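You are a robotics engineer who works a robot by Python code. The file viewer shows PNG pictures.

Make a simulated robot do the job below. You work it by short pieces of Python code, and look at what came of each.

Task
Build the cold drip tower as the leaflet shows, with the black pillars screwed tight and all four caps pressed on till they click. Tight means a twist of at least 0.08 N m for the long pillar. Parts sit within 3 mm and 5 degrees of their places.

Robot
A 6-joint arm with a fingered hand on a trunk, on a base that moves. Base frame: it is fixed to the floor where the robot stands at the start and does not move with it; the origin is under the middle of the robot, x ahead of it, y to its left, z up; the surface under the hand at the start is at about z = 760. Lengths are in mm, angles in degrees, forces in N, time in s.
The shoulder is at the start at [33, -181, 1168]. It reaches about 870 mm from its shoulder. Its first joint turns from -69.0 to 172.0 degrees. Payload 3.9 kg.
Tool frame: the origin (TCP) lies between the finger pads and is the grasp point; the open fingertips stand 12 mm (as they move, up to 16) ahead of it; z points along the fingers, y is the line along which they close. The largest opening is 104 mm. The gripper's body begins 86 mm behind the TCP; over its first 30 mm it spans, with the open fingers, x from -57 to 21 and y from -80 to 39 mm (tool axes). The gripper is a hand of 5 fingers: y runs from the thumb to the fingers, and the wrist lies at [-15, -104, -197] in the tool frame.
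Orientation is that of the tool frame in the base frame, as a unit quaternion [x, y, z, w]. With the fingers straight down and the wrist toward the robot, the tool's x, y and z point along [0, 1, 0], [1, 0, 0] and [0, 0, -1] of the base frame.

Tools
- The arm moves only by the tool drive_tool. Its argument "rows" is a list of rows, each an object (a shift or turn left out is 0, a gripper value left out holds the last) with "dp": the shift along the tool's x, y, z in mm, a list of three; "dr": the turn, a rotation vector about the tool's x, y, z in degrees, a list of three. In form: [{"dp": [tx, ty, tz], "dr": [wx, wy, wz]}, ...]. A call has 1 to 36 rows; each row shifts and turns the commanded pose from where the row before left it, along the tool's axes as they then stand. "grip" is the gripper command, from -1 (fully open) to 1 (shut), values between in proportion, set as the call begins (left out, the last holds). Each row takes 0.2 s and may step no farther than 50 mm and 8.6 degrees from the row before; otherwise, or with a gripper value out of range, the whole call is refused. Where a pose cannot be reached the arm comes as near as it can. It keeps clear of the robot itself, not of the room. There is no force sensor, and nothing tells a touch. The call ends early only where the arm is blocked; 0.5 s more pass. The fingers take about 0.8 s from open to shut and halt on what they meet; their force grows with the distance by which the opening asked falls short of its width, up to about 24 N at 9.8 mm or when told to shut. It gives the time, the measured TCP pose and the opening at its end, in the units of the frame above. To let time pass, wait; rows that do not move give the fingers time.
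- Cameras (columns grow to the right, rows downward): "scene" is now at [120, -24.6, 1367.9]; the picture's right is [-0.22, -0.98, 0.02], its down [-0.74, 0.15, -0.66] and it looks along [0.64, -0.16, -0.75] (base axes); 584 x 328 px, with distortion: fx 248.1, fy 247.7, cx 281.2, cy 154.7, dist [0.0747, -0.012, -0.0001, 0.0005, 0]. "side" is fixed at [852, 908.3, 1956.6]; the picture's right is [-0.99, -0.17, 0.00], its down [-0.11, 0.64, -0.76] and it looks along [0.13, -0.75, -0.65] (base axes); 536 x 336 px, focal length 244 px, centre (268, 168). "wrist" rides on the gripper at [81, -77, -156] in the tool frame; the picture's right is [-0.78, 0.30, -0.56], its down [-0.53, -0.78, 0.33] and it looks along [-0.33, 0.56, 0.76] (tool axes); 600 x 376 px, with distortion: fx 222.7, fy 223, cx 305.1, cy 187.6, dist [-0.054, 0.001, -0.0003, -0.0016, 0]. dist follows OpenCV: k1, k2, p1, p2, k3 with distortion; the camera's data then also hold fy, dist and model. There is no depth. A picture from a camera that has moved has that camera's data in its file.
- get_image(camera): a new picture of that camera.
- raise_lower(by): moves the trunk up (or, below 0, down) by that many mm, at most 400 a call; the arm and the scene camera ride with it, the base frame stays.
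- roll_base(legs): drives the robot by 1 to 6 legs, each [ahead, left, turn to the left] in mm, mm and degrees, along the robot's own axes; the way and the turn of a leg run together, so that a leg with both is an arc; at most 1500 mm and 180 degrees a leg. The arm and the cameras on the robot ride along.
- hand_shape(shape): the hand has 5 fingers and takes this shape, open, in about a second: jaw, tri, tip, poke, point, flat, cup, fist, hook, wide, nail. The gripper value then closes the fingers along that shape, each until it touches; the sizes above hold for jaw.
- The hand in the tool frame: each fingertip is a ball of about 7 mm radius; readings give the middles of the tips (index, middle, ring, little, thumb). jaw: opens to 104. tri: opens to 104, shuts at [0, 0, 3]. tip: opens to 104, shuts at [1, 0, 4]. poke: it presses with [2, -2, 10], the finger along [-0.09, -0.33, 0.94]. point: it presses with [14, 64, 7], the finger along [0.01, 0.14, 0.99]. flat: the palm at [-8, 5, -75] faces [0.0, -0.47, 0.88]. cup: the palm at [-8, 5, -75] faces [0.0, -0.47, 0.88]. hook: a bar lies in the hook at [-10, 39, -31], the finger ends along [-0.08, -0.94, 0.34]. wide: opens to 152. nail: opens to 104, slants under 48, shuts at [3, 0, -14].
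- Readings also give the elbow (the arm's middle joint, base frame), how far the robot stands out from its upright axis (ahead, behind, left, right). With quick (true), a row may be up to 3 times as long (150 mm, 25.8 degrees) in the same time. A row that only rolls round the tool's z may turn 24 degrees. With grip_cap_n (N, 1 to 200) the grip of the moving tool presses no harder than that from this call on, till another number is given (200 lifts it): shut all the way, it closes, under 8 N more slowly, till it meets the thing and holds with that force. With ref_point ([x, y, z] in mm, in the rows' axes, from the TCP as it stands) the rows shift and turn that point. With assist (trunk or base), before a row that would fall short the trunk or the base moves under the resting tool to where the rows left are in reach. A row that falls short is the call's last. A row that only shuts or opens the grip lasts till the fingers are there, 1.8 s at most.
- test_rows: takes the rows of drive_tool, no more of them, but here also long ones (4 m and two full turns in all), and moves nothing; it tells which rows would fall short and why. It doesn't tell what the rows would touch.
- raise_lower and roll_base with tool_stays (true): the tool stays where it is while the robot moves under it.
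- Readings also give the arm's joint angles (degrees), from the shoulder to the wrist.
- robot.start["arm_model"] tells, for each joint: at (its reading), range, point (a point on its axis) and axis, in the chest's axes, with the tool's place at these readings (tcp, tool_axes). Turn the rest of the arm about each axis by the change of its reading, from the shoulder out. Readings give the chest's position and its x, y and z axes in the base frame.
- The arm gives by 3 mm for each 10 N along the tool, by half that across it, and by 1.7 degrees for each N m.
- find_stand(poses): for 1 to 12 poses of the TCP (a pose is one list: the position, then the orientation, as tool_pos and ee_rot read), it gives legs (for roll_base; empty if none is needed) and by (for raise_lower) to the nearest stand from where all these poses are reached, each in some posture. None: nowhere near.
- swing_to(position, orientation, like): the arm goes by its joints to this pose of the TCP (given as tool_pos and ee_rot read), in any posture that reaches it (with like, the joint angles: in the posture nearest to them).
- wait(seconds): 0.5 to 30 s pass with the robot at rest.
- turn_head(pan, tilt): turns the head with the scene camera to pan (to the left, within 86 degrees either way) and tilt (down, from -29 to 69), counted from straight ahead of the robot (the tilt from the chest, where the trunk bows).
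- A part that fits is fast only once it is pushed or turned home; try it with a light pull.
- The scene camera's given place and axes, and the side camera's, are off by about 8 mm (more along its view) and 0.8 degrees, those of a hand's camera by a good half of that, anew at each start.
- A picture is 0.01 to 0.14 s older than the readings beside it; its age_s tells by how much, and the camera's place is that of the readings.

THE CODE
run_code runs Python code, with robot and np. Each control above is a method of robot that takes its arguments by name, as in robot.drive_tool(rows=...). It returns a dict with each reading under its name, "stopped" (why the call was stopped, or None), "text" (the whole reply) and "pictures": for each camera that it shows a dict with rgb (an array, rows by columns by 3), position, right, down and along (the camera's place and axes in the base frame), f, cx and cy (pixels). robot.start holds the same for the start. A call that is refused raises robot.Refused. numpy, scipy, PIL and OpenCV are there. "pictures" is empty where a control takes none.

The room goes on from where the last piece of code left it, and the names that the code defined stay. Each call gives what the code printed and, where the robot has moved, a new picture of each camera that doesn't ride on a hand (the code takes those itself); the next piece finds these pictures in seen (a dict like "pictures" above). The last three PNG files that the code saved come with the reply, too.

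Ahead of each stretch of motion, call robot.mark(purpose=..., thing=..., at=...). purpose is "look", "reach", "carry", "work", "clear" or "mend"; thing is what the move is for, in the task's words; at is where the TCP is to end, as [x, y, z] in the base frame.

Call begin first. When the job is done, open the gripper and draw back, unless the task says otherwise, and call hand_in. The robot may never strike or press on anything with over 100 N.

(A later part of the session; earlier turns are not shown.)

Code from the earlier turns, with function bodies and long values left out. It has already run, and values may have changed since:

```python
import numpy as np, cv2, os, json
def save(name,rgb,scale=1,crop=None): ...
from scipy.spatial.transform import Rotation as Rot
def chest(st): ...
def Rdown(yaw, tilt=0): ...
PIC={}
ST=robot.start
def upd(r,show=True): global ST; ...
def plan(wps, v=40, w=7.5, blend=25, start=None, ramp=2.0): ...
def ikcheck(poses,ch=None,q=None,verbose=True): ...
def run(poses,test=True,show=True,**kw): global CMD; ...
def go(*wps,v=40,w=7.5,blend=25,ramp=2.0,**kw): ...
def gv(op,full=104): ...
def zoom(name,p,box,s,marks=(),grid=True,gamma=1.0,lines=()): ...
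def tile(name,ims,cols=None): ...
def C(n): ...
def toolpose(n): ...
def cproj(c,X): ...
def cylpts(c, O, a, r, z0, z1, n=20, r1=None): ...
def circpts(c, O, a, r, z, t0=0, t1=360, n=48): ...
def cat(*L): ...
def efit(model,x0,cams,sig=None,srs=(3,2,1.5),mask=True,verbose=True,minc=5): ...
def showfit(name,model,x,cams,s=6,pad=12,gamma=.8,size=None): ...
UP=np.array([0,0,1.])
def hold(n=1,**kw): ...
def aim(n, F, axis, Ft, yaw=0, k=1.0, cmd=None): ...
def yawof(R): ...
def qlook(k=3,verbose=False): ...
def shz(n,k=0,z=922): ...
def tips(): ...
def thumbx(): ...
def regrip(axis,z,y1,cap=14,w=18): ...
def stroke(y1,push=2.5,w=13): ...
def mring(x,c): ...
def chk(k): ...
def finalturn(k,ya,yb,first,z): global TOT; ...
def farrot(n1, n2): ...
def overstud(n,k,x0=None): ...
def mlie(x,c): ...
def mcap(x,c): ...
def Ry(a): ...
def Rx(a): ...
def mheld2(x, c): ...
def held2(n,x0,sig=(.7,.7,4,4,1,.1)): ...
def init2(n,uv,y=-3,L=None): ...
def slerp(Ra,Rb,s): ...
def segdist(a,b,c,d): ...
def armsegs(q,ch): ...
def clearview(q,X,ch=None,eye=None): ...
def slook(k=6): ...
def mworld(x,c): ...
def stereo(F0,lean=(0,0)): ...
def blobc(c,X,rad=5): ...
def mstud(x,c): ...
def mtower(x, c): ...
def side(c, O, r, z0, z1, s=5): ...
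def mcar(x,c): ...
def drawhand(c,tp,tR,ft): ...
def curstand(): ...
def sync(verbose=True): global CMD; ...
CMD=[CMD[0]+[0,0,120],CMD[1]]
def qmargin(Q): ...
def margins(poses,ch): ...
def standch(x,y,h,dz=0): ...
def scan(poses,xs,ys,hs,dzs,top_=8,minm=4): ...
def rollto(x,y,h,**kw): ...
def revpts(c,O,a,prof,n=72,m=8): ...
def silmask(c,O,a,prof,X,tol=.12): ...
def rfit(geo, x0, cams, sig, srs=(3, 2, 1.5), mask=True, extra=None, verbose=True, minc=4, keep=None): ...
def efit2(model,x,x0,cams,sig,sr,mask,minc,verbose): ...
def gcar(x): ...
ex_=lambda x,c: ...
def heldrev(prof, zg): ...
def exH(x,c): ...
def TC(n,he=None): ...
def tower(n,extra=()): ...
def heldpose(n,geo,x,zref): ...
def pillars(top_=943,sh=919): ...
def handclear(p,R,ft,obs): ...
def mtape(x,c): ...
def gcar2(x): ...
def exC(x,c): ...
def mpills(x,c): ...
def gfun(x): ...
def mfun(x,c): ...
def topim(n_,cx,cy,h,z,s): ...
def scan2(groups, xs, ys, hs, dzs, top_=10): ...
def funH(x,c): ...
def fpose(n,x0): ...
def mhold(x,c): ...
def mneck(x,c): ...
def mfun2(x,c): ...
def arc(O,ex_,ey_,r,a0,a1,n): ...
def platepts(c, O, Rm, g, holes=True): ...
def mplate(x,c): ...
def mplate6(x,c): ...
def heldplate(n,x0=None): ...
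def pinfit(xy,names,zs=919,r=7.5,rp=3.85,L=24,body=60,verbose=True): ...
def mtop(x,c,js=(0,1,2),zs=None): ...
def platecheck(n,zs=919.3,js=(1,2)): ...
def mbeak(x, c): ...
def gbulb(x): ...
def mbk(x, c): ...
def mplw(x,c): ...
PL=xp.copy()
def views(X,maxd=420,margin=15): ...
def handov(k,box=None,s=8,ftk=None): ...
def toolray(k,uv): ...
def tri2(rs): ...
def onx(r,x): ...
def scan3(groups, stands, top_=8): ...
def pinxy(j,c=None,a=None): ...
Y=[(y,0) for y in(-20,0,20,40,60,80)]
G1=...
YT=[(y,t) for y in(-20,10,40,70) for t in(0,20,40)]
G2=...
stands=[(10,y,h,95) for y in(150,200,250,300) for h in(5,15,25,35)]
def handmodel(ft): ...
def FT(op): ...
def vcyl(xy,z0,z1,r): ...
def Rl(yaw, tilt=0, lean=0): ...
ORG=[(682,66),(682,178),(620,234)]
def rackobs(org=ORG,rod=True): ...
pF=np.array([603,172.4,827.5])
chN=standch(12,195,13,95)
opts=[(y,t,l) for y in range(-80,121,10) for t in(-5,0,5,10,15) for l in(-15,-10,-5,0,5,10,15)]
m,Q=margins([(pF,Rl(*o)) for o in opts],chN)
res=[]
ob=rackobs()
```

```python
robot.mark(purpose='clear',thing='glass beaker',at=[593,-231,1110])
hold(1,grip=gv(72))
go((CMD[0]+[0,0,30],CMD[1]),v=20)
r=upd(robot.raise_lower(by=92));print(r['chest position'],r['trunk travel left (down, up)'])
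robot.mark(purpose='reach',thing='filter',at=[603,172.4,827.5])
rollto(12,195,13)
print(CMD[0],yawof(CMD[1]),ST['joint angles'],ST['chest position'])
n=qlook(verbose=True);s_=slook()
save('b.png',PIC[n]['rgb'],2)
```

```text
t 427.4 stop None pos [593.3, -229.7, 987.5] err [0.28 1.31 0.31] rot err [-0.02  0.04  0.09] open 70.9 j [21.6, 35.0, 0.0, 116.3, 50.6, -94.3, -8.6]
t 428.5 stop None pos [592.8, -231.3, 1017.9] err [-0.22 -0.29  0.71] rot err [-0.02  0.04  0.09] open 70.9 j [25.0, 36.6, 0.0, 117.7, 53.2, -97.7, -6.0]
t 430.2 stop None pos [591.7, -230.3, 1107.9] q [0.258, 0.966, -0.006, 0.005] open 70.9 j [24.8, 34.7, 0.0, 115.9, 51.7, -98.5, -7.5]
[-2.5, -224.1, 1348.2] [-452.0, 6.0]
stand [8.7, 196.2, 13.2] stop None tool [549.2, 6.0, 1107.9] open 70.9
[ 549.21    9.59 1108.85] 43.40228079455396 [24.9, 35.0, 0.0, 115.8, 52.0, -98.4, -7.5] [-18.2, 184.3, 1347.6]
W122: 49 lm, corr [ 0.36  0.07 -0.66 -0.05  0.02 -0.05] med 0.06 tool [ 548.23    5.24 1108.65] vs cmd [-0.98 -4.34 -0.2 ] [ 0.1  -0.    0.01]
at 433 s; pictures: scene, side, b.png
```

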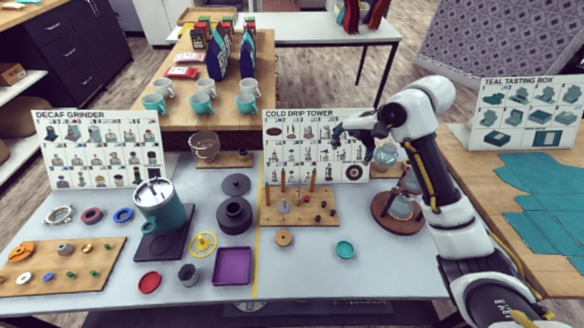

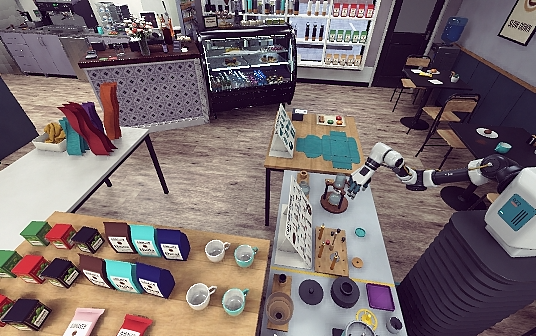

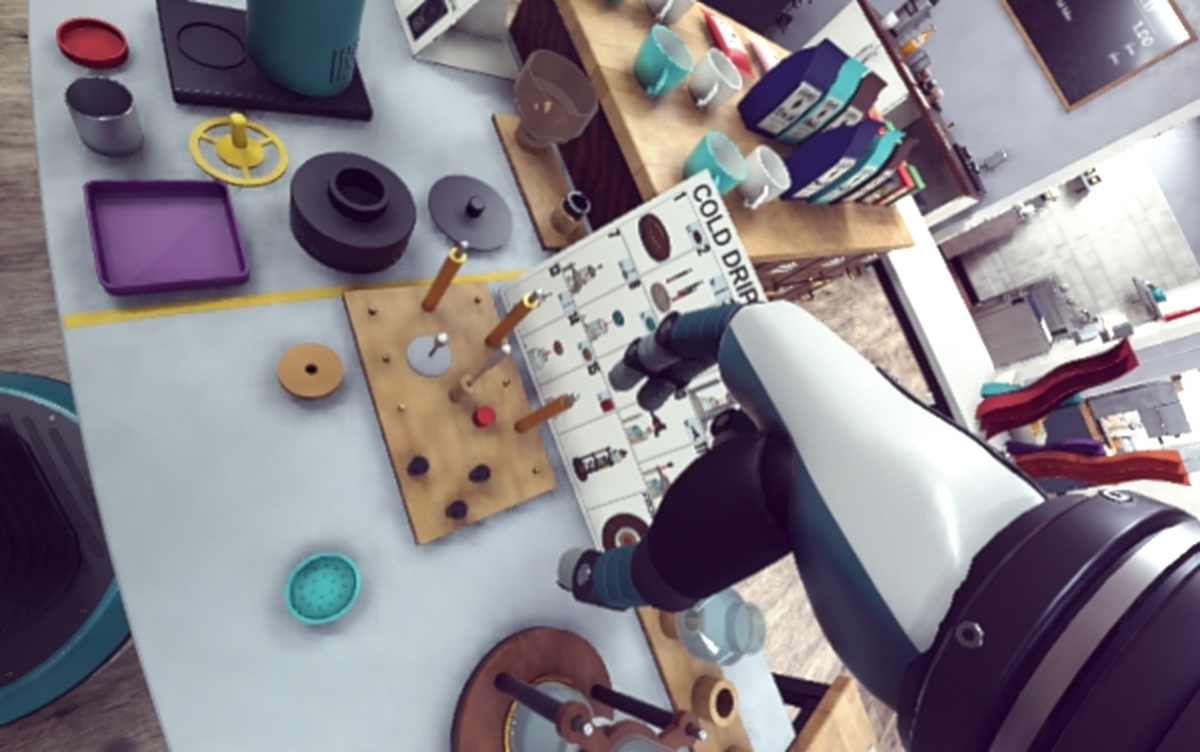

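```python
def mfil(x,c): # disc centre (top face) x,y,z, lean x,y, [disc r, knob r, knob z0, knob z1]
    a=np.array([np.radians(x[3]),np.radians(x[4]),1.]);a/=np.linalg.norm(a);O=np.array(x[:3]);g=x[5:] if len(x)>5 else GF
    return cat(circpts(c,O,a,g[0],0,100,165,10),circpts(c,O,a,g[0],0,195,260,10),circpts(c,O,a,g[0],-g[4],-85,85,20),cylpts(c,O,a,2,6,30,6),cylpts(c,O,a,g[1],g[2]+1,g[3]-3,4),circpts(c,O,a,g[1],g[2],-80,-35,3),circpts(c,O,a,g[1],g[2],35,80,3),circpts(c,O,a,g[1]-.7,g[3]-.3,120,240,6))
names=['W70','W71','W72','W4','W122']
XF=efit(mfil,[603,172.4,776.5,0,0,24.5,6,40,52,3],[C(k) for k in names],[2,2,2,.1,.1,1,.5,2,2,2],srs=(2.5,1.5,1.));GF=XF[5:]
showfit('a.png',mfil,XF,[C(k) for k in names[:4]],size=600)
def morg(x,c): # foot x,y ; lean ; shoulder z
    a=np.array([np.radians(x[2]),np.radians(x[3]),1.]);a/=np.linalg.norm(a);O=np.array([x[0],x[1],772.])
    return cat(cylpts(c,O,a,7.6,8,108,20),cylpts(c,O,a,3.9,122,133,4))
OP=[]
for xy,nn in zip(ORG,[['W70','W72','W4','W45','W122'],['W4','W45','W64','W70','W122'],['W4','W45','W64','W122']]):
    x=efit(morg,[*xy,0,0],[C(k) for k in nn],[2,2,1,1],srs=(3,2,1.2));OP.append(x)
def mrod(x,c):
    a=np.array([np.radians(x[2]),np.radians(x[3]),1.]);a/=np.linalg.norm(a);O=np.array([x[0],x[1],900.])
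    return cat(cylpts(c,O,a,x[4],-24,14,10),cylpts(c,O,a,x[5],-75,-35,10))
XD=efit(mrod,[621.1,122.2,0,0,5,3],[C(k) for k in ['W70','W72','W4','W45','W122']],[2,2,1,1,.5,.5],srs=(3,2,1.2))
Rf=Rl(60,0,10);pF=np.array([XF[0],XF[1],827.5]);ax=-Rf[:,2]
ps=plan([(pF+ax*150+[-15,-10,0],Rf),(pF+ax*90,Rf),(pF+ax*24,Rf)],v=36,blend=20);ikcheck(ps+[(pF,Rf)])
print([round(handclear(p,R,FT(24),rackobs())[0]) for p,R in ps+[(pF,Rf)]])
```

```text
fit [603.22 173.03 776.08  -0.04   0.03  24.35   5.89  40.26  52.15   0.42] sd [0.05 0.06 0.14 0.07 0.07 0.05 0.03 0.18 0.18 0.19] n [72, 72, 72, 71, 72] med 0.15
fit [682.33  66.78  -0.83  -0.25] sd [0.81 0.09 0.58 0.07] n [47, 48, 46, 0, 47] med 0.17
fit [681.78 178.59   0.1   -0.09] sd [0.17 0.12 0.11 0.08] n [47, 48, 1, 36, 47] med 0.17
fit [619.72 234.    -0.02  -0.11] sd [0.08 0.1  0.05 0.07] n [48, 48, 46, 48] med 0.23
fit [620.4  122.28  -0.01  -0.04   4.88   2.89] sd [0.05 0.04 0.08 0.06 0.02 0.03] n [40, 40, 39, 39, 40] med 0.17
ik worst 0.01 margin 14.9 end [ 26.  -2.  67.  21. -61. -55.]
[196, 174, 147, 121, 100, 85, 80, 57, 33, 12, 8, 6, 9]
at 433 s; pictures: a.png
```

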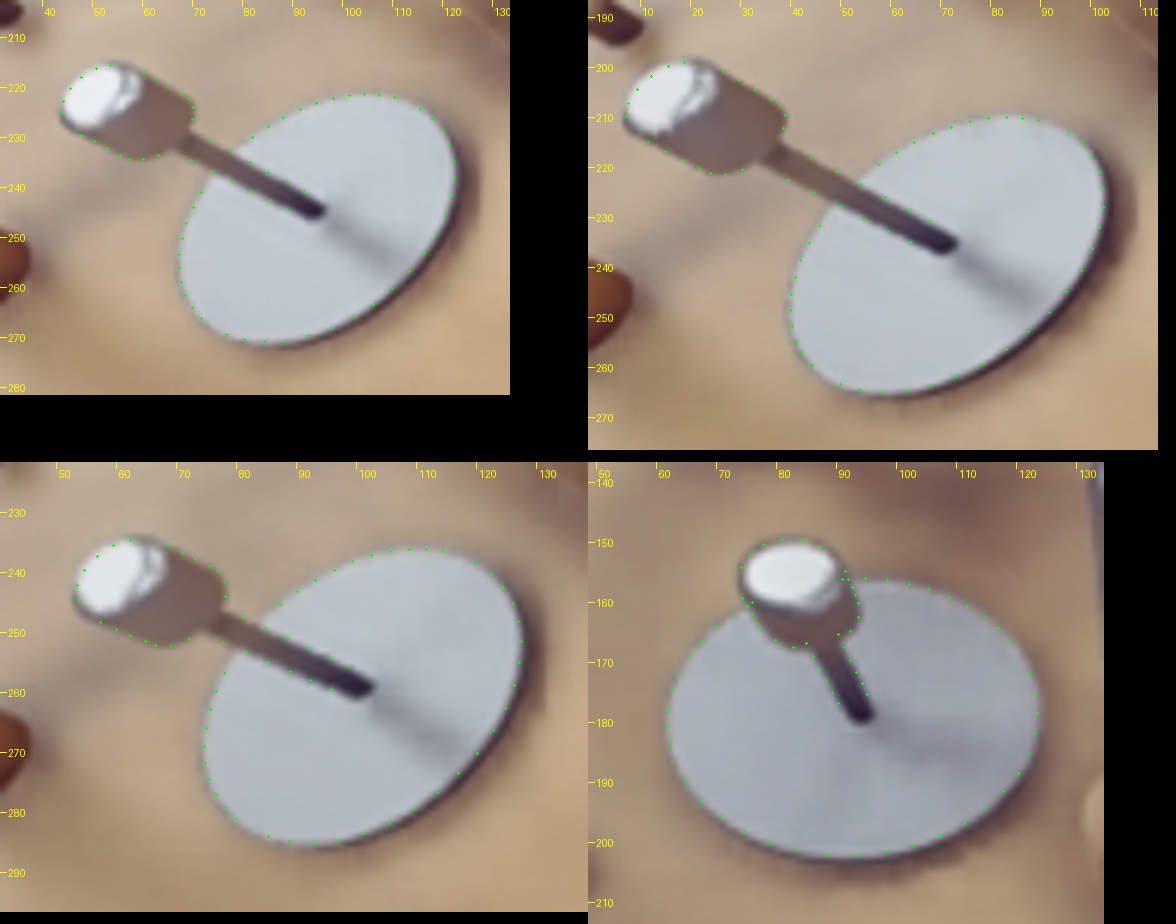

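```python
ORG=[tuple(x[:2]) for x in OP];ORG[0]=(681.6,66.6)
def rackobs(org=None,rod=True):
    o=[]
    for xy in (ORG if org is None else org): o+=[vcyl(xy,772,886.5,7.5),vcyl(xy,880,908,4)]
    if rod: o+=[vcyl(XD[:2],772,918,5),vcyl(XD[:2],772,816,10)]
    return o
ob=rackobs()
for o in[(60,0,10),(65,0,12),(55,2,12),(60,3,13),(70,0,12),(92,-2,15)]:
    R_=Rl(*o);print(o,[round(handclear(pF,R_,FT(22),[b_])[0]) for b_ in ob[2:]],margins([(pF,R_)],chest(ST))[0])
Rf=Rl(60,2,12)
for h in(15,30,60,100):
    best=sorted([(round(handclear(pF+[dx,dy,h],Rf,FT(22),ob)[0],1),dx,dy) for dx in range(-int(h*.6),1,3) for dy in range(-12,7,3)],reverse=True)[:4];print(h,best)
```

```text
(60, 0, 10) [27, 24, 9, 16, 13, 27] [14.17]
(65, 0, 12) [30, 28, 6, 14, 15, 26] [14.65]
(55, 2, 12) [32, 29, 9, 17, 14, 29] [11.62]
(60, 3, 13) [33, 31, 10, 17, 14, 27] [12.88]
(70, 0, 12) [30, 29, 5, 14, 15, 25] [16.26]
(92, -2, 15) [35, 39, 9, 15, 14, 21] [21.02]
15 [(np.float64(14.0), -9, -6), (np.float64(12.8), -6, -6), (np.float64(12.4), 0, -3), (np.float64(12.3), -9, -3)]
30 [(np.float64(18.3), -18, -6), (np.float64(17.4), -15, -6), (np.float64(16.6), -18, -9), (np.float64(16.5), -12, -6)]
60 [(np.float64(33.3), -36, -6), (np.float64(31.6), -36, -9), (np.float64(31.3), -33, -6), (np.float64(31.3), -36, -3)]
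100 [(np.float64(69.5), -60, -6), (np.float64(67.9), -60, -3), (np.float64(67.6), -60, -9), (np.float64(67.3), -57, -6)]
at 433 s; pictures: none, as the robot has not moved
```

```python
CMD[0]=CMD[0]+[-.5,-3.6,0]
ps=plan([(pF+[-62,-20,125],Rf),(pF+[-36,-6,60],Rf),(pF+[-12,-4,21],Rf)],v=36,blend=20);ikcheck(ps+[(pF,Rf)])
print([round(handclear(p,R,FT(24),ob)[0]) for p,R in ps+[(pF,Rf)]])
run(ps,grip=gv(23))
n=qlook(verbose=True);print(tips())
xf=efit(mfil,XF[:5],[C(n)],[2,2,.2,.1,.1],srs=(2.5,1.5,1.))
showfit('a.png',mfil,xf,[C(n)],size=700,pad=40)
save('b.png',PIC[n]['rgb'],2)
```

```text
ik worst 0.01 margin 17.2 end [ 24.  -2.  69.  21. -59. -56.]
[197, 172, 142, 114, 90, 73, 66, 55, 31, 18, 13, 9]
t 435.6 stop None pos [590.5, 172.6, 851.0] err [-0.72  3.57  2.5 ] rot err [-0.03  0.18 -0.11] open 22.0 j [21.2, -2.7, 0.0, 77.4, 19.5, -64.2, -53.3]
W123: 13 lm, corr [ 1.08 -0.24  0.45 -0.02 -0.06 -0.11] med 0.09 tool [590.74 173.36 849.97] vs cmd [-0.49  4.33  1.47] [-0.    0.13 -0.04]
[[9.3, 16.7, 3.5], [-8.9, 18.6, 4.5], [0.4, -19.4, 4.0]]
fit [603.57 172.71 776.15  -0.04  -0.02] sd [0.16 0.07 0.19 0.1  0.09] n [44] med 0.12
at 436 s; pictures: scene, side, a.png, b.png
```

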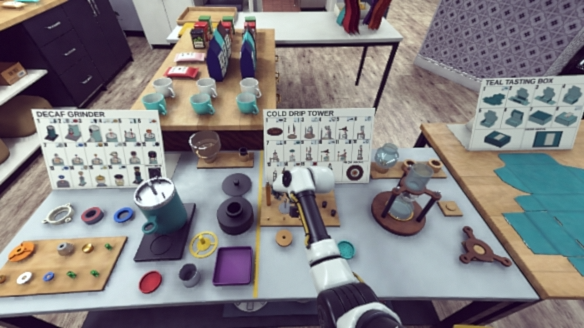

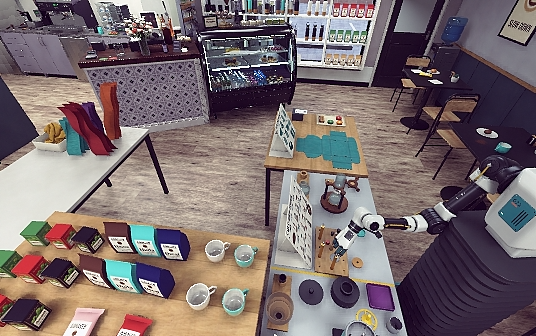

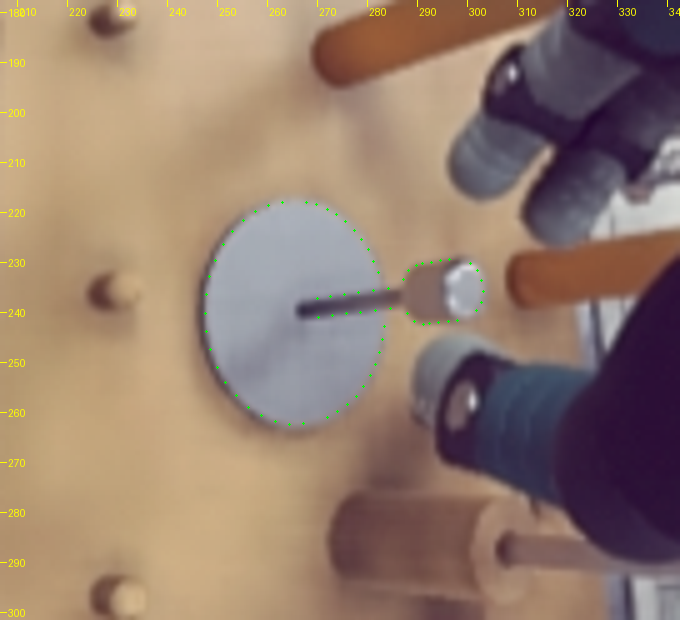

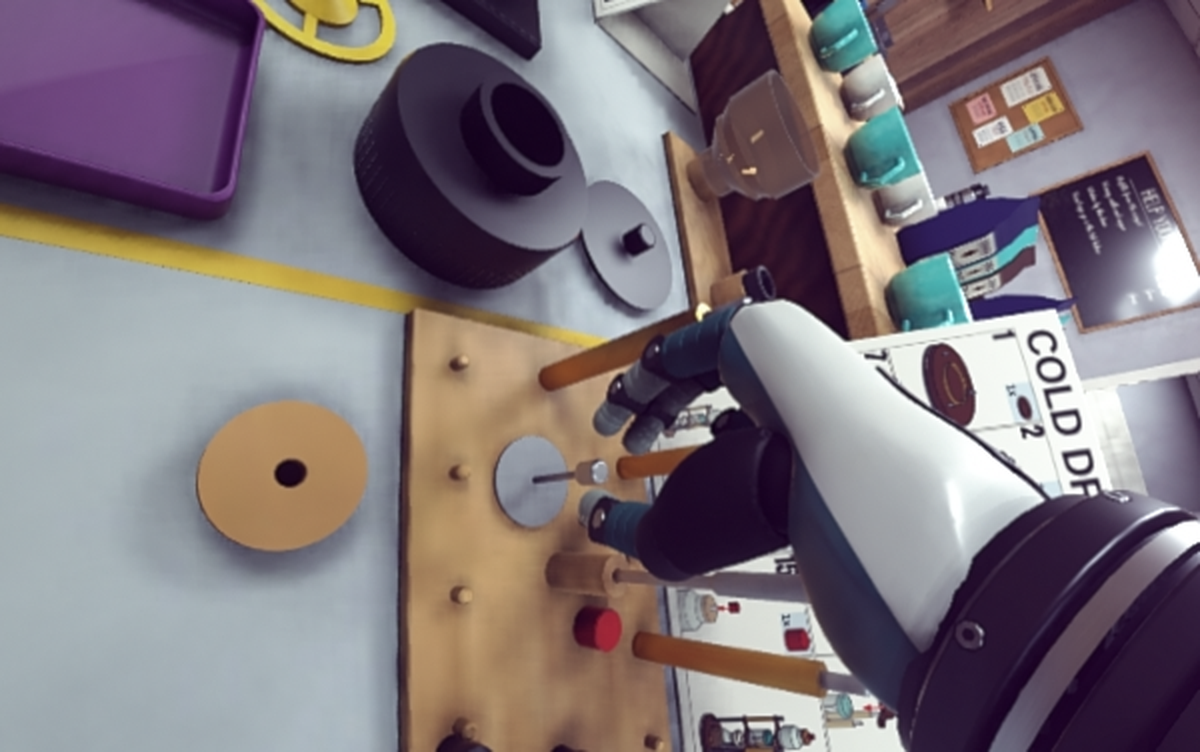

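```python
K=np.array([xf[0],xf[1],823.]);Xt=K-Rf@[0,-.5,3.9]
tp,tR=toolpose(n);d=Xt-tp;print(Xt,d)
Rn=Rf@tR.T@CMD[1]
go((CMD[0]+d*[.75,.75,.45],Rn),(CMD[0]+d,Rn),v=10,blend=5)
n=qlook(verbose=True)
xf=efit(mfil,xf,[C(n)],[2,2,.2,.1,.1],srs=(2.5,1.5,1.))
tp,tR=toolpose(n);print('knob in tool',tR.T@(np.array([xf[0],xf[1],823.])-tp))
showfit('a.png',mfil,xf,[C(n)],size=700,pad=40)
```

```text
[603.05 173.43 826.83] [ 12.31   0.07 -23.14]
t 436.9 stop None pos [604.1, 175.1, 825.6] err [0.57 6.   0.24] rot err [-0.03  0.31 -0.15] open 22.0 j [24.0, -2.1, 0.0, 69.0, 21.1, -59.0, -55.6]
W124: 16 lm, corr [-0.32 -0.84 -0.18 -0.01  0.08 -0.16] med 0.14 tool [603.45 173.98 826.12] vs cmd [-0.08  4.88  0.76] [-0.04  0.3  -0.12]
fit [603.78 172.73 776.23  -0.05  -0.06] sd [0.16 0.08 0.19 0.1  0.1 ] n [35] med 0.1
knob in tool [-0.26 -1.02  3.21]
at 437 s; pictures: scene, side, a.png
```

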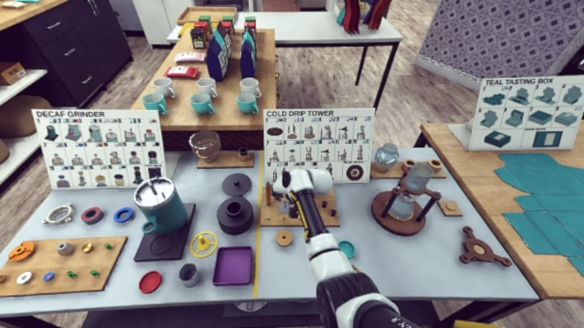

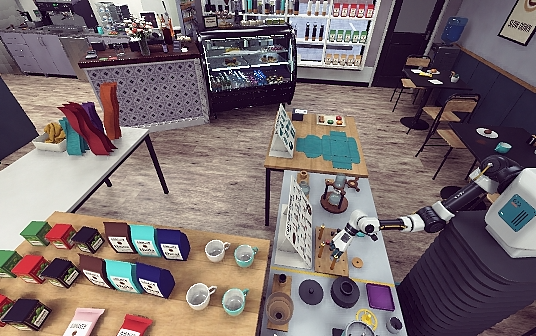

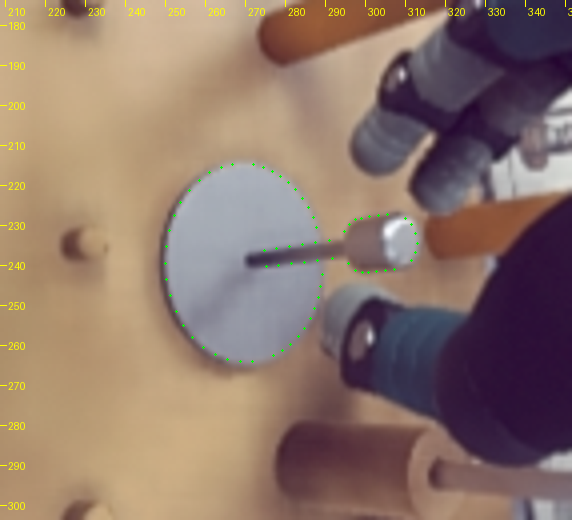

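```python
hold(1,grip=1,grip_cap_n=5)
print(tips())
n=qlook(verbose=True)
xf=efit(mfil,xf,[C(n)],[2,2,.5,2,2],srs=(2.5,1.5,1.))
showfit('a.png',mfil,xf,[C(n)],size=700,pad=40)
```

```text
t 438.3 stop None pos [604.1, 175.2, 826.0] err [0.57 6.1  0.64] rot err [-0.03  0.31 -0.15] open 1.3 j [24.0, -2.1, 0.0, 69.1, 21.1, -59.0, -55.6]
[[8.8, 9.1, 3.7], [-8.0, 9.5, 5.1], [-0.1, -9.0, 3.0]]
W125: 15 lm, corr [ 0.05 -0.92 -0.37 -0.02  0.07 -0.15] med 0.13 tool [603.74 174.02 826.36] vs cmd [0.21 4.93 1.  ] [-0.05  0.24 -0.1 ]
fit [606.24 174.16 776.4    0.58   0.9 ] sd [0.34 0.11 0.46 0.5  0.44] n [35] med 0.05
at 438 s; pictures: scene, side, a.png
```

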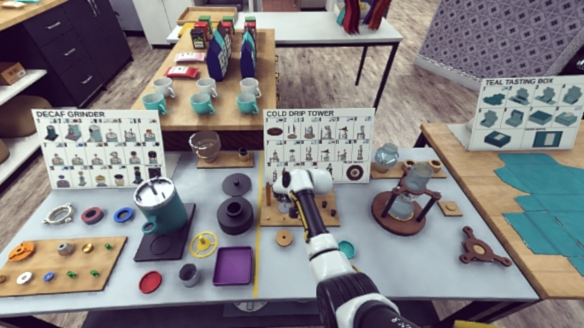

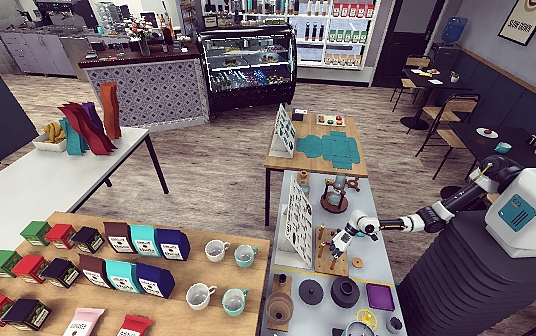

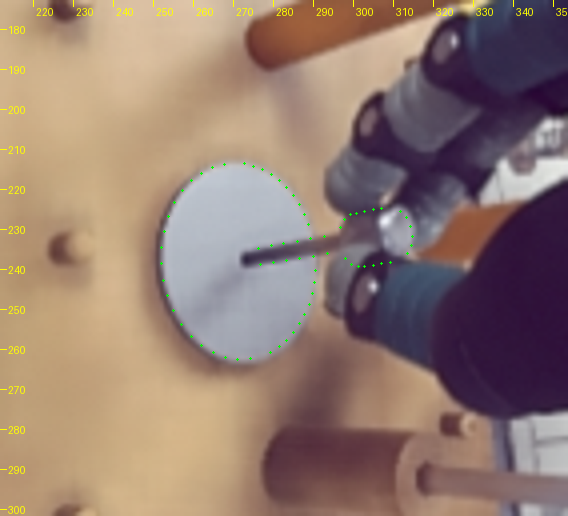

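```python
tp,tR=toolpose(n);offf=tR.T@(xf[:3]-tp);axf=tR.T@np.array([np.radians(xf[3]),np.radians(xf[4]),1.]);print(offf,axf)
def heldfil(n):
    tp,tR=toolpose(n);a=tR@axf
    return efit(mfil,np.r_[tp+tR@offf,np.degrees(a[:2]/a[2])],[C(n)],[2,2,1,3,3],srs=(3,1.5,1.))
robot.mark(purpose='carry',thing='filter',at=[593,-231.6,992])
p0=CMD[0].copy()
ps=plan([(p0+[-4,-4,14],CMD[1]),(p0+[-34,-8,60],CMD[1]),(p0+[-62,-20,125],CMD[1])],v=24,blend=10);ikcheck(ps)
run(ps);print(tips())
n=qlook(verbose=True);xf=heldfil(n);tp,tR=toolpose(n);print(tR.T@(xf[:3]-tp),tR.T@np.array([np.radians(xf[3]),np.radians(xf[4]),1.]))
showfit('a.png',mfil,xf,[C(n)],size=700,pad=40)
```

```text
[ 8.28 -0.29 49.33] [-0.21  0.05 -0.98]
ik worst 0.0 margin 21.2 end [ 15.  -1. 105.  19. -84. -46.]
t 440.4 stop None pos [540.6, 152.3, 952.2] err [-0.93  3.2   1.84] rot err [-0.03  0.31 -0.15] open 2.0 j [15.1, -2.3, 0.0, 105.2, 18.0, -84.8, -46.4]
[[8.2, 8.6, 3.9], [-9.0, 9.4, 4.1], [-0.1, -9.0, 3.0]]
W126: 24 lm, corr [ 0.66  0.3  -0.46  0.06  0.02  0.1 ] med 0.08 tool [540.61 151.36 951.55] vs cmd [-0.92  2.26  1.19] [ 0.04  0.22 -0.06]
fit [545.66 152.26 902.    -7.32  -0.12] sd [0.64 0.17 0.86 0.7  0.54] n [34] med 0.17
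[ 6.4   1.59 49.38] [-0.1  -0.03 -1.  ]
at 440 s; pictures: scene, side, a.png
```

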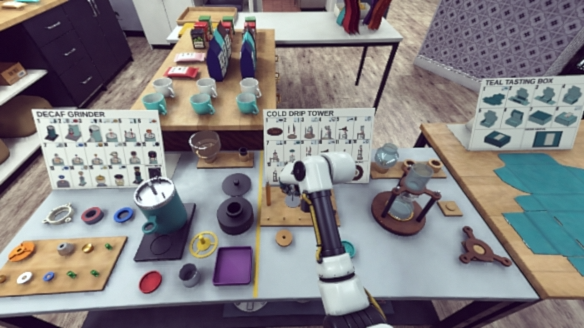

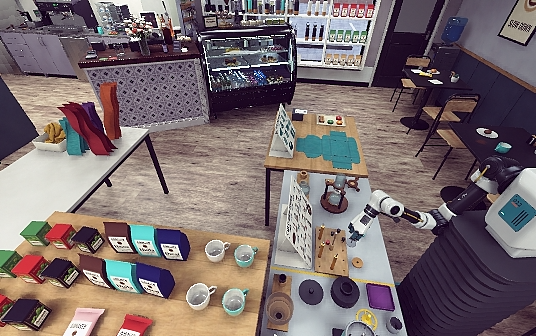

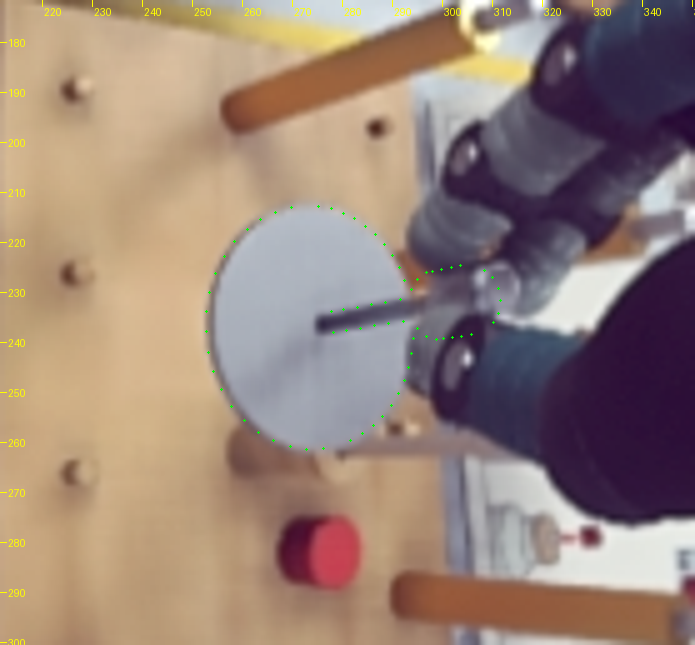

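```python
def filgeo(x):  # tool frame: grip point G (3), axis lean (2)
    a=np.array([np.radians(x[3]),np.radians(x[4]),-1.]);a/=np.linalg.norm(a);return np.array(x[:3])-46.6*a,a
def mfilt(x,c):
    O,a=filgeo(x);g=GF
    return cat(circpts(c,O,a,g[0],0,-135,135,50),cylpts(c,O,a,2,5,27,8))
def heldfil(n,x0):
    x=efit(mfilt,x0,[TC(n)],[.6,.6,.8,6,6],srs=(3,1.5,1.),mask=False)
    O,a=filgeo(x);tp,tR=toolpose(n);print('disc',tp+tR@O,'lean',np.degrees((tR@a)[:2]));return x,tp+tR@O,tR@a
x125,_,_=heldfil('W125',[-1,2,3.2,-12,2])
xh,F,a=heldfil(n,[-1,2,3.2,-9,0])
tile('a.png',[zoom(None,PIC[k],(245,200,330,270),10,lines=[cproj(TC(k),cat(mfilt(x,TC(k)),circpts(TC(k),*filgeo(x),5.2,52,0,360,16))[0])],gamma=.8) for k,x in[('W125',x125),(n,xh)]])
```

```text
fit [ -0.38   1.79   1.87 -11.56   3.66] sd [0.22 0.2  0.45 0.44 0.36] n [66] med 0.09
disc [605.   173.84 778.09] lean [0.39 1.72]
fit [-0.65  2.36  1.71 -8.6   1.35] sd [0.26 0.23 0.48 0.49 0.41] n [65] med 0.13
disc [545.31 152.04 903.58] lean [-3.23  1.12]
at 440 s; pictures: a.png
```

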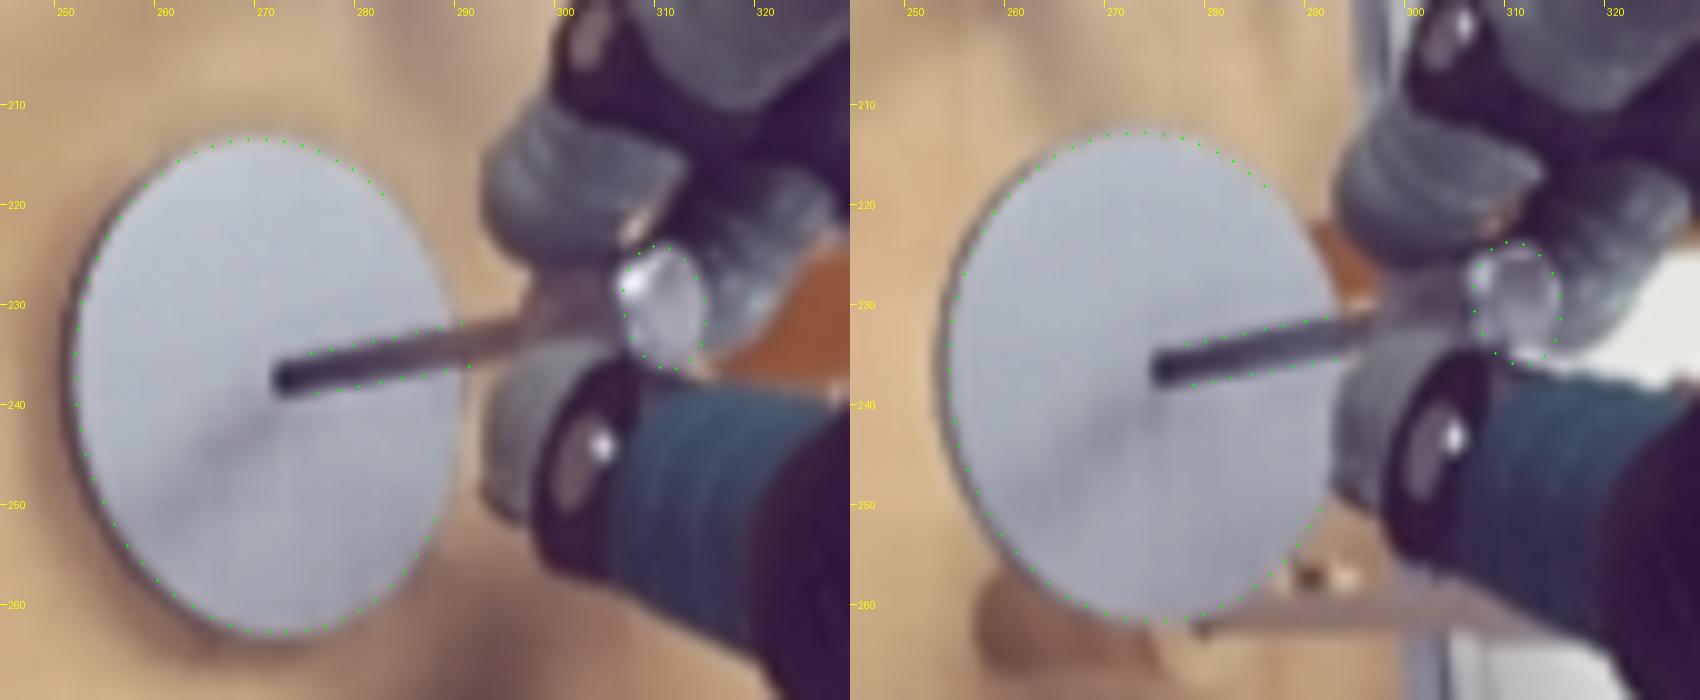

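```python
GF[0]=24.55
def heldfil(n,x0):
    x0=np.array(x0,float);x0[2]=3.3
    x=efit(mfilt,x0,[TC(n)],[.6,.6,.15,6,6],srs=(3,1.5,1.),mask=False)
    O,a=filgeo(x);tp,tR=toolpose(n);print('disc',tp+tR@O,'lean',np.degrees((tR@a)[:2]));return x,tp+tR@O,tR@a
x125,_,_=heldfil('W125',x125);xh,F,a=heldfil(n,xh)
pH,RH=aim(n,F,a,[593.1,-231.6,1013.],yaw=-40)
print(pH,yawof(RH))
ps=plan([([535,90,1020],slerp(CMD[1],RH,.2) if False else CMD[1]),([570,-130,1082],RH),([pH[0]-3,pH[1]+12,1082],RH),(pH,RH)],v=32,blend=25);ikcheck(ps)
run(ps);print(tips());assert ST['opening']>.5
n=qlook(verbose=True);xh,F,a=heldfil(n,xh)
xb=efit(mbk,[593.1,-231.6,999.3,0,0],[C(n)],[1.5,1.5,.2,.1,.1],srs=(2.5,1.5,1.))
xp=efit(mplw,PL,[C(n)],[2,2,.3,1],srs=(2,1.5,1.))
zoom('a.png',PIC[n],(190,160,350,320),7,lines=[cproj(TC(n),mfilt(xh,TC(n))[0]),cproj(C(n),mbk(xb,C(n))[0])],gamma=.8)
```

```text
fit [ -0.79   2.23   3.27 -11.35   3.52] sd [0.23 0.2  0.14 0.39 0.32] n [66] med 0.07
disc [606.04 173.93 776.82] lean [0.15 1.7 ]
fit [-1.02  2.87  3.25 -8.21  1.2 ] sd [0.27 0.23 0.15 0.45 0.36] n [66] med 0.13
disc [546.5  152.13 902.19] lean [-3.64  1.19]
[ 590.77 -233.47 1061.42] 19.93564651173251
ik worst 0.05 margin 22.9 end [  5.  67.  95.  62. -58.  -4.]
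t 444.2 stop None pos [591.6, -229.1, 1062.0] err [0.83 4.37 0.58] rot err [ 0.1  -0.21  0.02] open 0.7 j [4.0, 68.2, 0.0, 96.9, 60.9, -58.0, -1.2]
[[8.2, 8.6, 3.9], [-9.0, 9.4, 4.1], [-0.5, -8.8, 3.9]]
W127: 118 lm, corr [-0.19 -0.83  0.31 -0.01  0.09  0.12] med 0.06 tool [ 589.95 -229.16 1062.6 ] vs cmd [-0.82  4.31  1.18] [ 0.03 -0.07  0.12]
fit [-0.68  2.57  3.28 -6.88 -0.04] sd [0.29 0.23 0.15 0.46 0.35] n [62] med 0.16
disc [ 594.31 -230.11 1012.95] lean [-1.82  0.95]
fit [ 592.76 -232.1   999.44    0.1    -0.09] sd [0.11 0.1  0.19 0.08 0.08] n [64] med 0.13
fit [ 592.89 -231.42  929.49   -7.07] sd [0.11 0.11 0.23 0.08] n [104] med 0.25
at 444 s; pictures: scene, side, a.png
```

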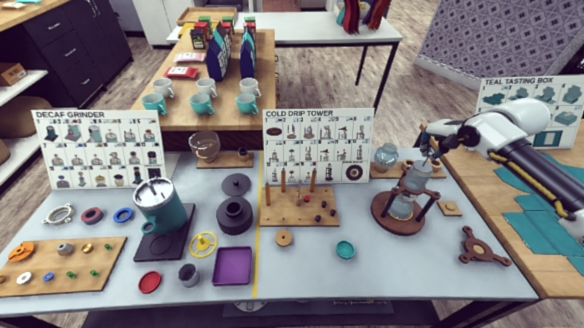

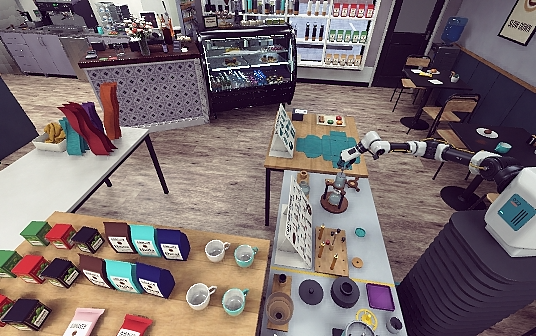

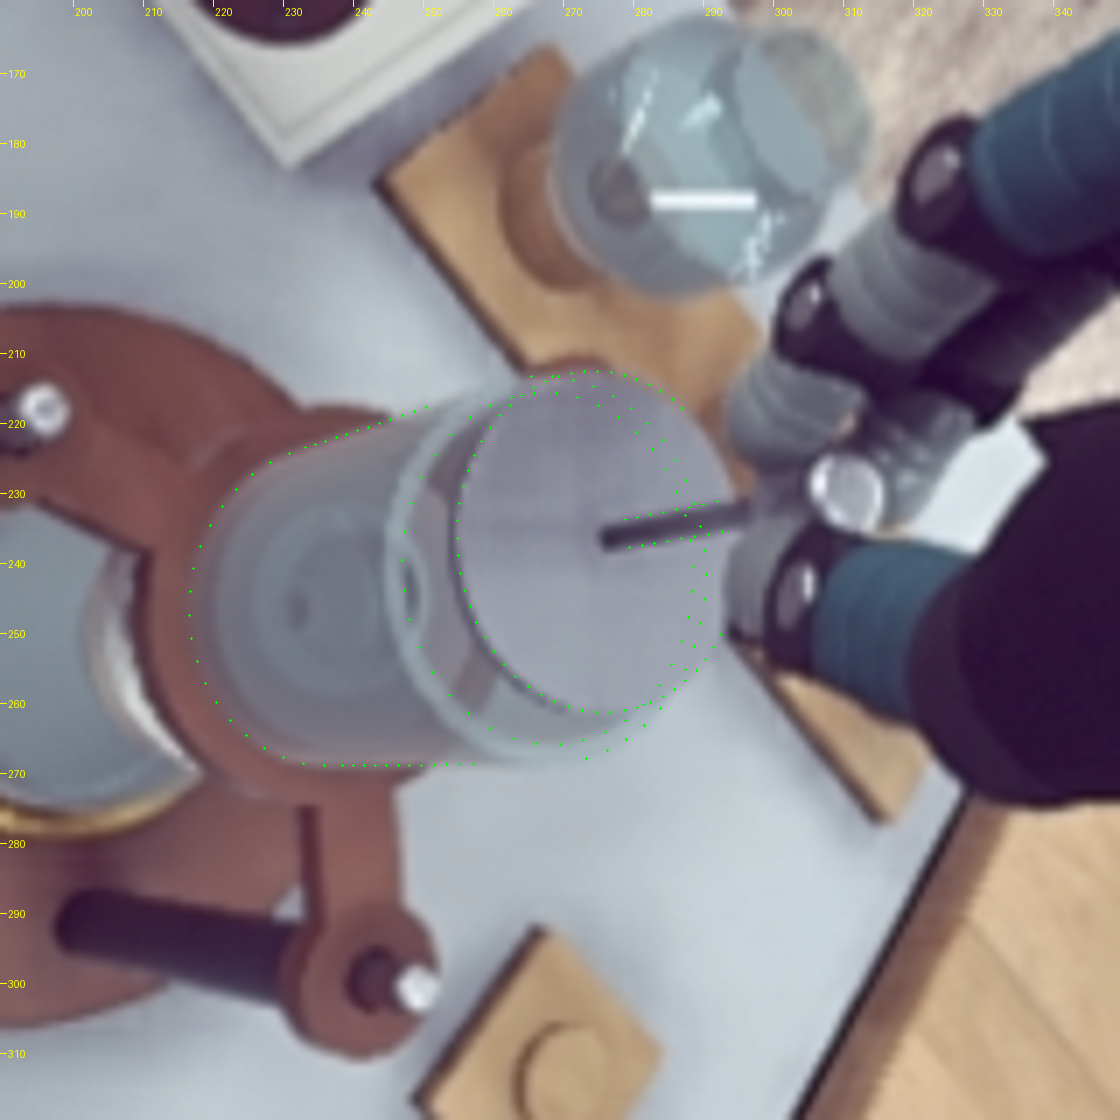

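```python
CMD[0]=CMD[0]+[-.5,4.0,.8]
p1,R1=aim(n,F,a,[xb[0],xb[1]+.2,1005.5],k=.9)
go((p1,R1),v=6)
n=qlook(verbose=True);xh,F,a=heldfil(n,xh)
xb=efit(mbk,xb,[C(n)],[1.5,1.5,.2,.1,.1],srs=(2.,1.5,1.))
zoom('a.png',PIC[n],(210,190,330,290),9,lines=[cproj(TC(n),mfilt(xh,TC(n))[0]),cproj(C(n),mbk(xb,C(n))[0])],gamma=.8)
```

```text
t 445.1 stop None pos [590.5, -232.7, 1053.8] err [ 0.37 -0.69 -1.09] rot err [-0.04 -0.23  0.17] open 0.7 j [7.1, 65.4, 0.0, 94.3, 61.2, -61.4, -4.3]
W128: 115 lm, corr [ 0.4   0.09 -0.18  0.08  0.06  0.01] med 0.06 tool [ 590.6 -232.7 1055.2] vs cmd [ 0.47 -0.69  0.31] [-0.13 -0.14  0.2 ]
fit [-0.73  2.43  3.24 -6.74 -0.31] sd [0.29 0.25 0.15 0.46 0.39] n [63] med 0.2
disc [ 593.72 -233.16 1005.48] lean [-0.55  0.3 ]
fit [ 592.64 -232.35  999.71    0.21   -0.2 ] sd [0.11 0.09 0.18 0.08 0.08] n [73] med 0.16
at 445 s; pictures: scene, side, a.png
```

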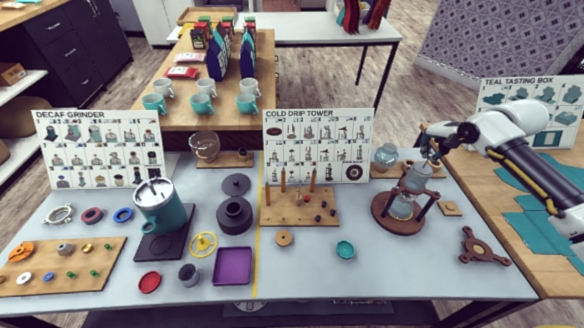

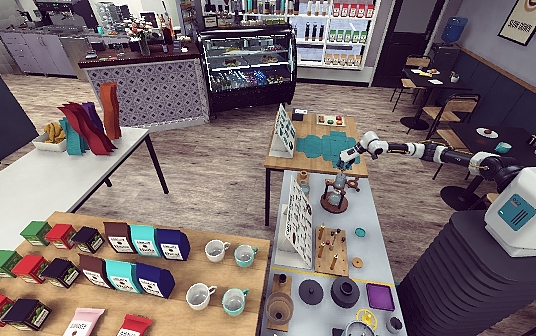

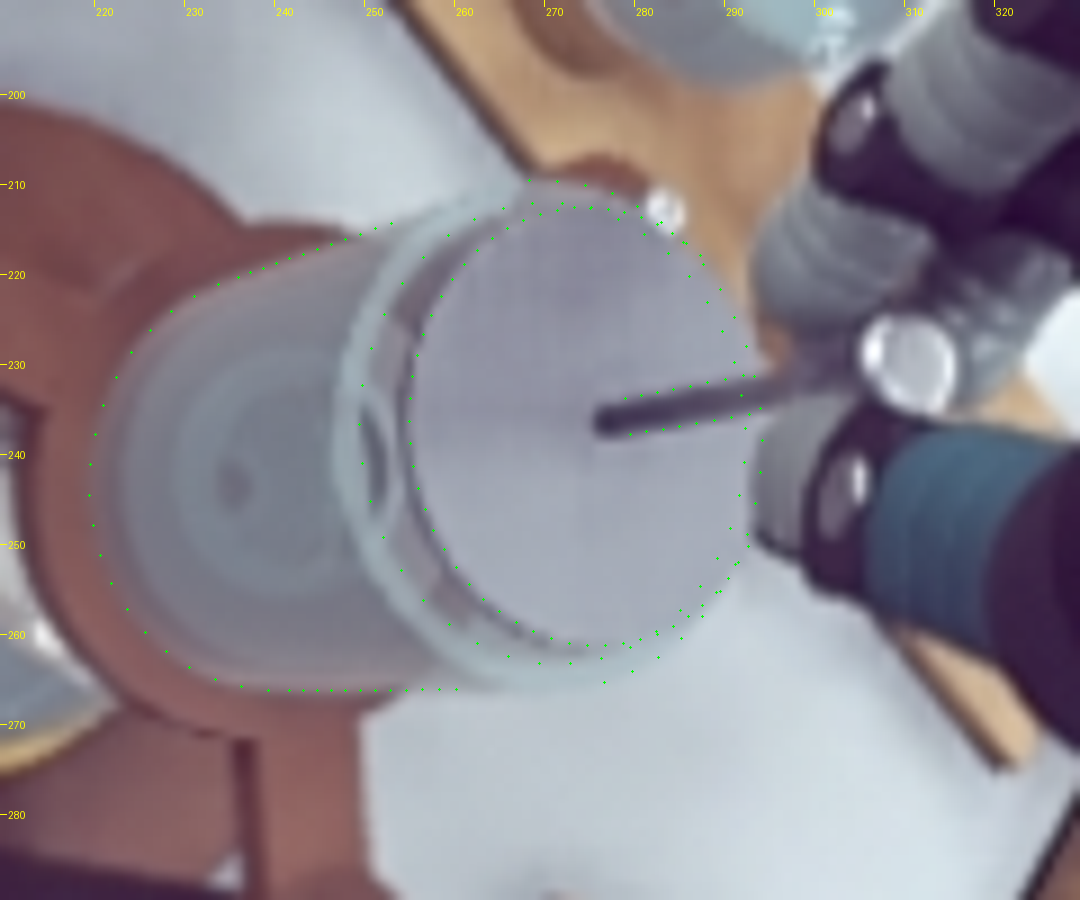

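```python
p1,R1=aim(n,F,a,[xb[0]+.1,xb[1]+.2,1003.5],k=.5)
go((p1,R1),(p1+[0,0,-8],R1),v=4,blend=2)
go((p1+[0,0,-42],R1),v=10)
n=qlook(verbose=True);print(tips());xh,F,a=heldfil(n,xh)
xb=efit(mbk,xb,[C(n)],[1.5,1.5,.2,.1,.1],srs=(2.,1.5,1.))
zoom('a.png',PIC[n],(230,180,350,290),9,lines=[cproj(TC(n),mfilt(xh,TC(n))[0]),cproj(C(n),mbk(xb,C(n))[0])],gamma=.8)
```

```text
t 446.4 stop None pos [589.3, -230.0, 1045.3] err [-0.09  1.13  0.38] rot err [-0.12  0.    0.14] open 0.0 j [6.9, 64.2, 0.0, 93.8, 60.4, -61.5, -4.9]
t 447.8 stop None pos [590.9, -230.4, 1010.9] err [ 1.51  0.73 -0.02] rot err [-0.18 -0.1   0.05] open 0.0 j [6.9, 59.5, 0.0, 91.0, 57.1, -60.2, -7.7]
W129: 104 lm, corr [ 0.64 -0.91  0.09  0.03 -0.01  0.07] med 0.06 tool [ 589.01 -231.21 1010.82] vs cmd [-0.38 -0.08 -0.1 ] [-0.26  0.08  0.21]
[[9.2, 8.7, 5.4], [-9.0, 9.4, 4.1], [-0.5, -8.8, 3.9]]
fit [-0.63  2.69  3.32 -7.31 -0.99] sd [0.27 0.23 0.15 0.42 0.34] n [63] med 0.12
disc [ 592.27 -230.86  960.99] lean [-0.49 -0.49]
fit [ 592.39 -232.24  999.78    0.23   -0.31] sd [0.14 0.1  0.19 0.09 0.08] n [45] med 0.09
at 448 s; pictures: scene, side, a.png
```

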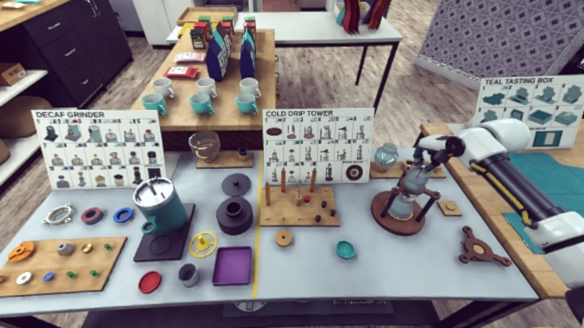

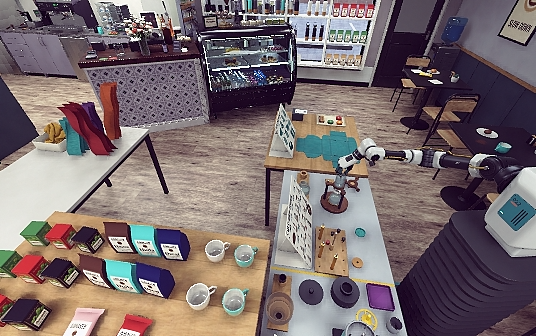

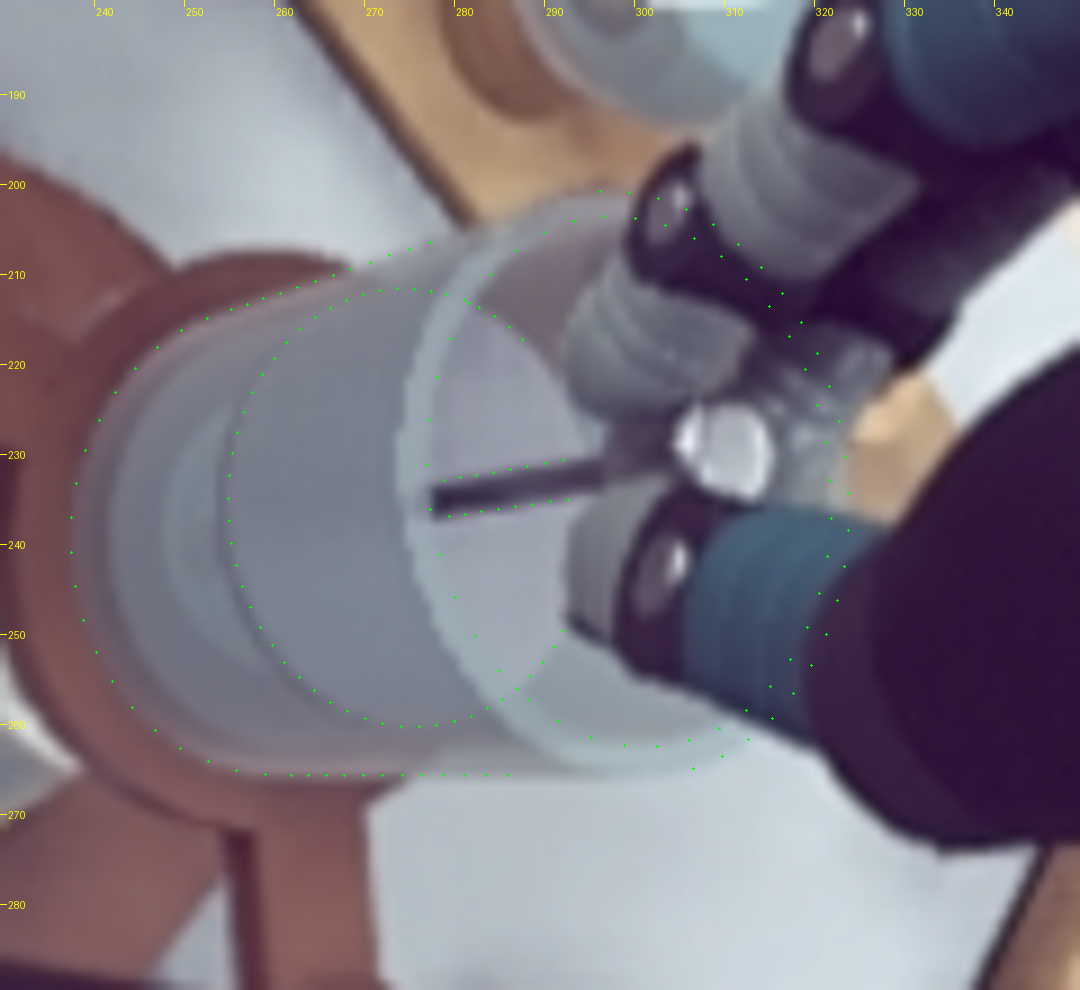

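```python
tp,tR=toolpose(n)
yd=tR[:,1]*[1,1,0];yd/=np.linalg.norm(yd)
Q=Rot.from_rotvec(np.cross(UP,yd)*np.radians(3.0)).as_matrix()
tpn=np.array([592.8,-231.8,940.5])+Q@(tp-F);print(tpn)
p1=CMD[0]+tpn-tp;R1=Q@CMD[1]
go((p1,R1),v=6)
n=qlook(verbose=True);print(tips());xh,F,a=heldfil(n,xh)
zoom('a.png',PIC[n],(230,180,350,290),9,lines=[cproj(TC(n),mfilt(xh,TC(n))[0]),cproj(C(n),mbk(xb,C(n))[0])],gamma=.8)
tp,tR=toolpose(n)
ringo=[(np.array([xb[0]+27.5*np.cos(t),xb[1]+27.5*np.sin(t),998.]),np.array([xb[0]+27.5*np.cos(t+.26),xb[1]+27.5*np.sin(t+.26),998.]),1.3) for t in np.arange(0,6.28,.26)]
print(handclear(tp,tR,ST['fingertips'],ringo))
```

```text
[ 591.99 -231.25  990.43]
t 449.3 stop None pos [595.2, -229.8, 999.8] err [2.82 1.37 9.27] rot err [ 0.09 -1.38  0.31] open 1.6 j [11.6, 54.8, 0.0, 86.9, 54.0, -64.0, -11.9]
W130: 95 lm, corr [ 0.72 -0.61  0.33 -0.05 -0.    0.06] med 0.08 tool [ 592.98 -230.46 1000.46] vs cmd [0.61 0.71 9.92] [ 0.07 -1.44  0.31]
[[9.2, 8.0, 4.9], [-8.9, 7.3, 3.3], [1.3, -10.5, 4.1]]
fit [-0.75  1.88  3.29 -6.47 -0.17] sd [0.29 0.24 0.15 0.46 0.36] n [62] med 0.16
disc [ 594.01 -231.97  950.66] lean [1.28 1.28]
(np.float64(1.4928802570805952), 1)
at 449 s; pictures: scene, side, a.png
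```

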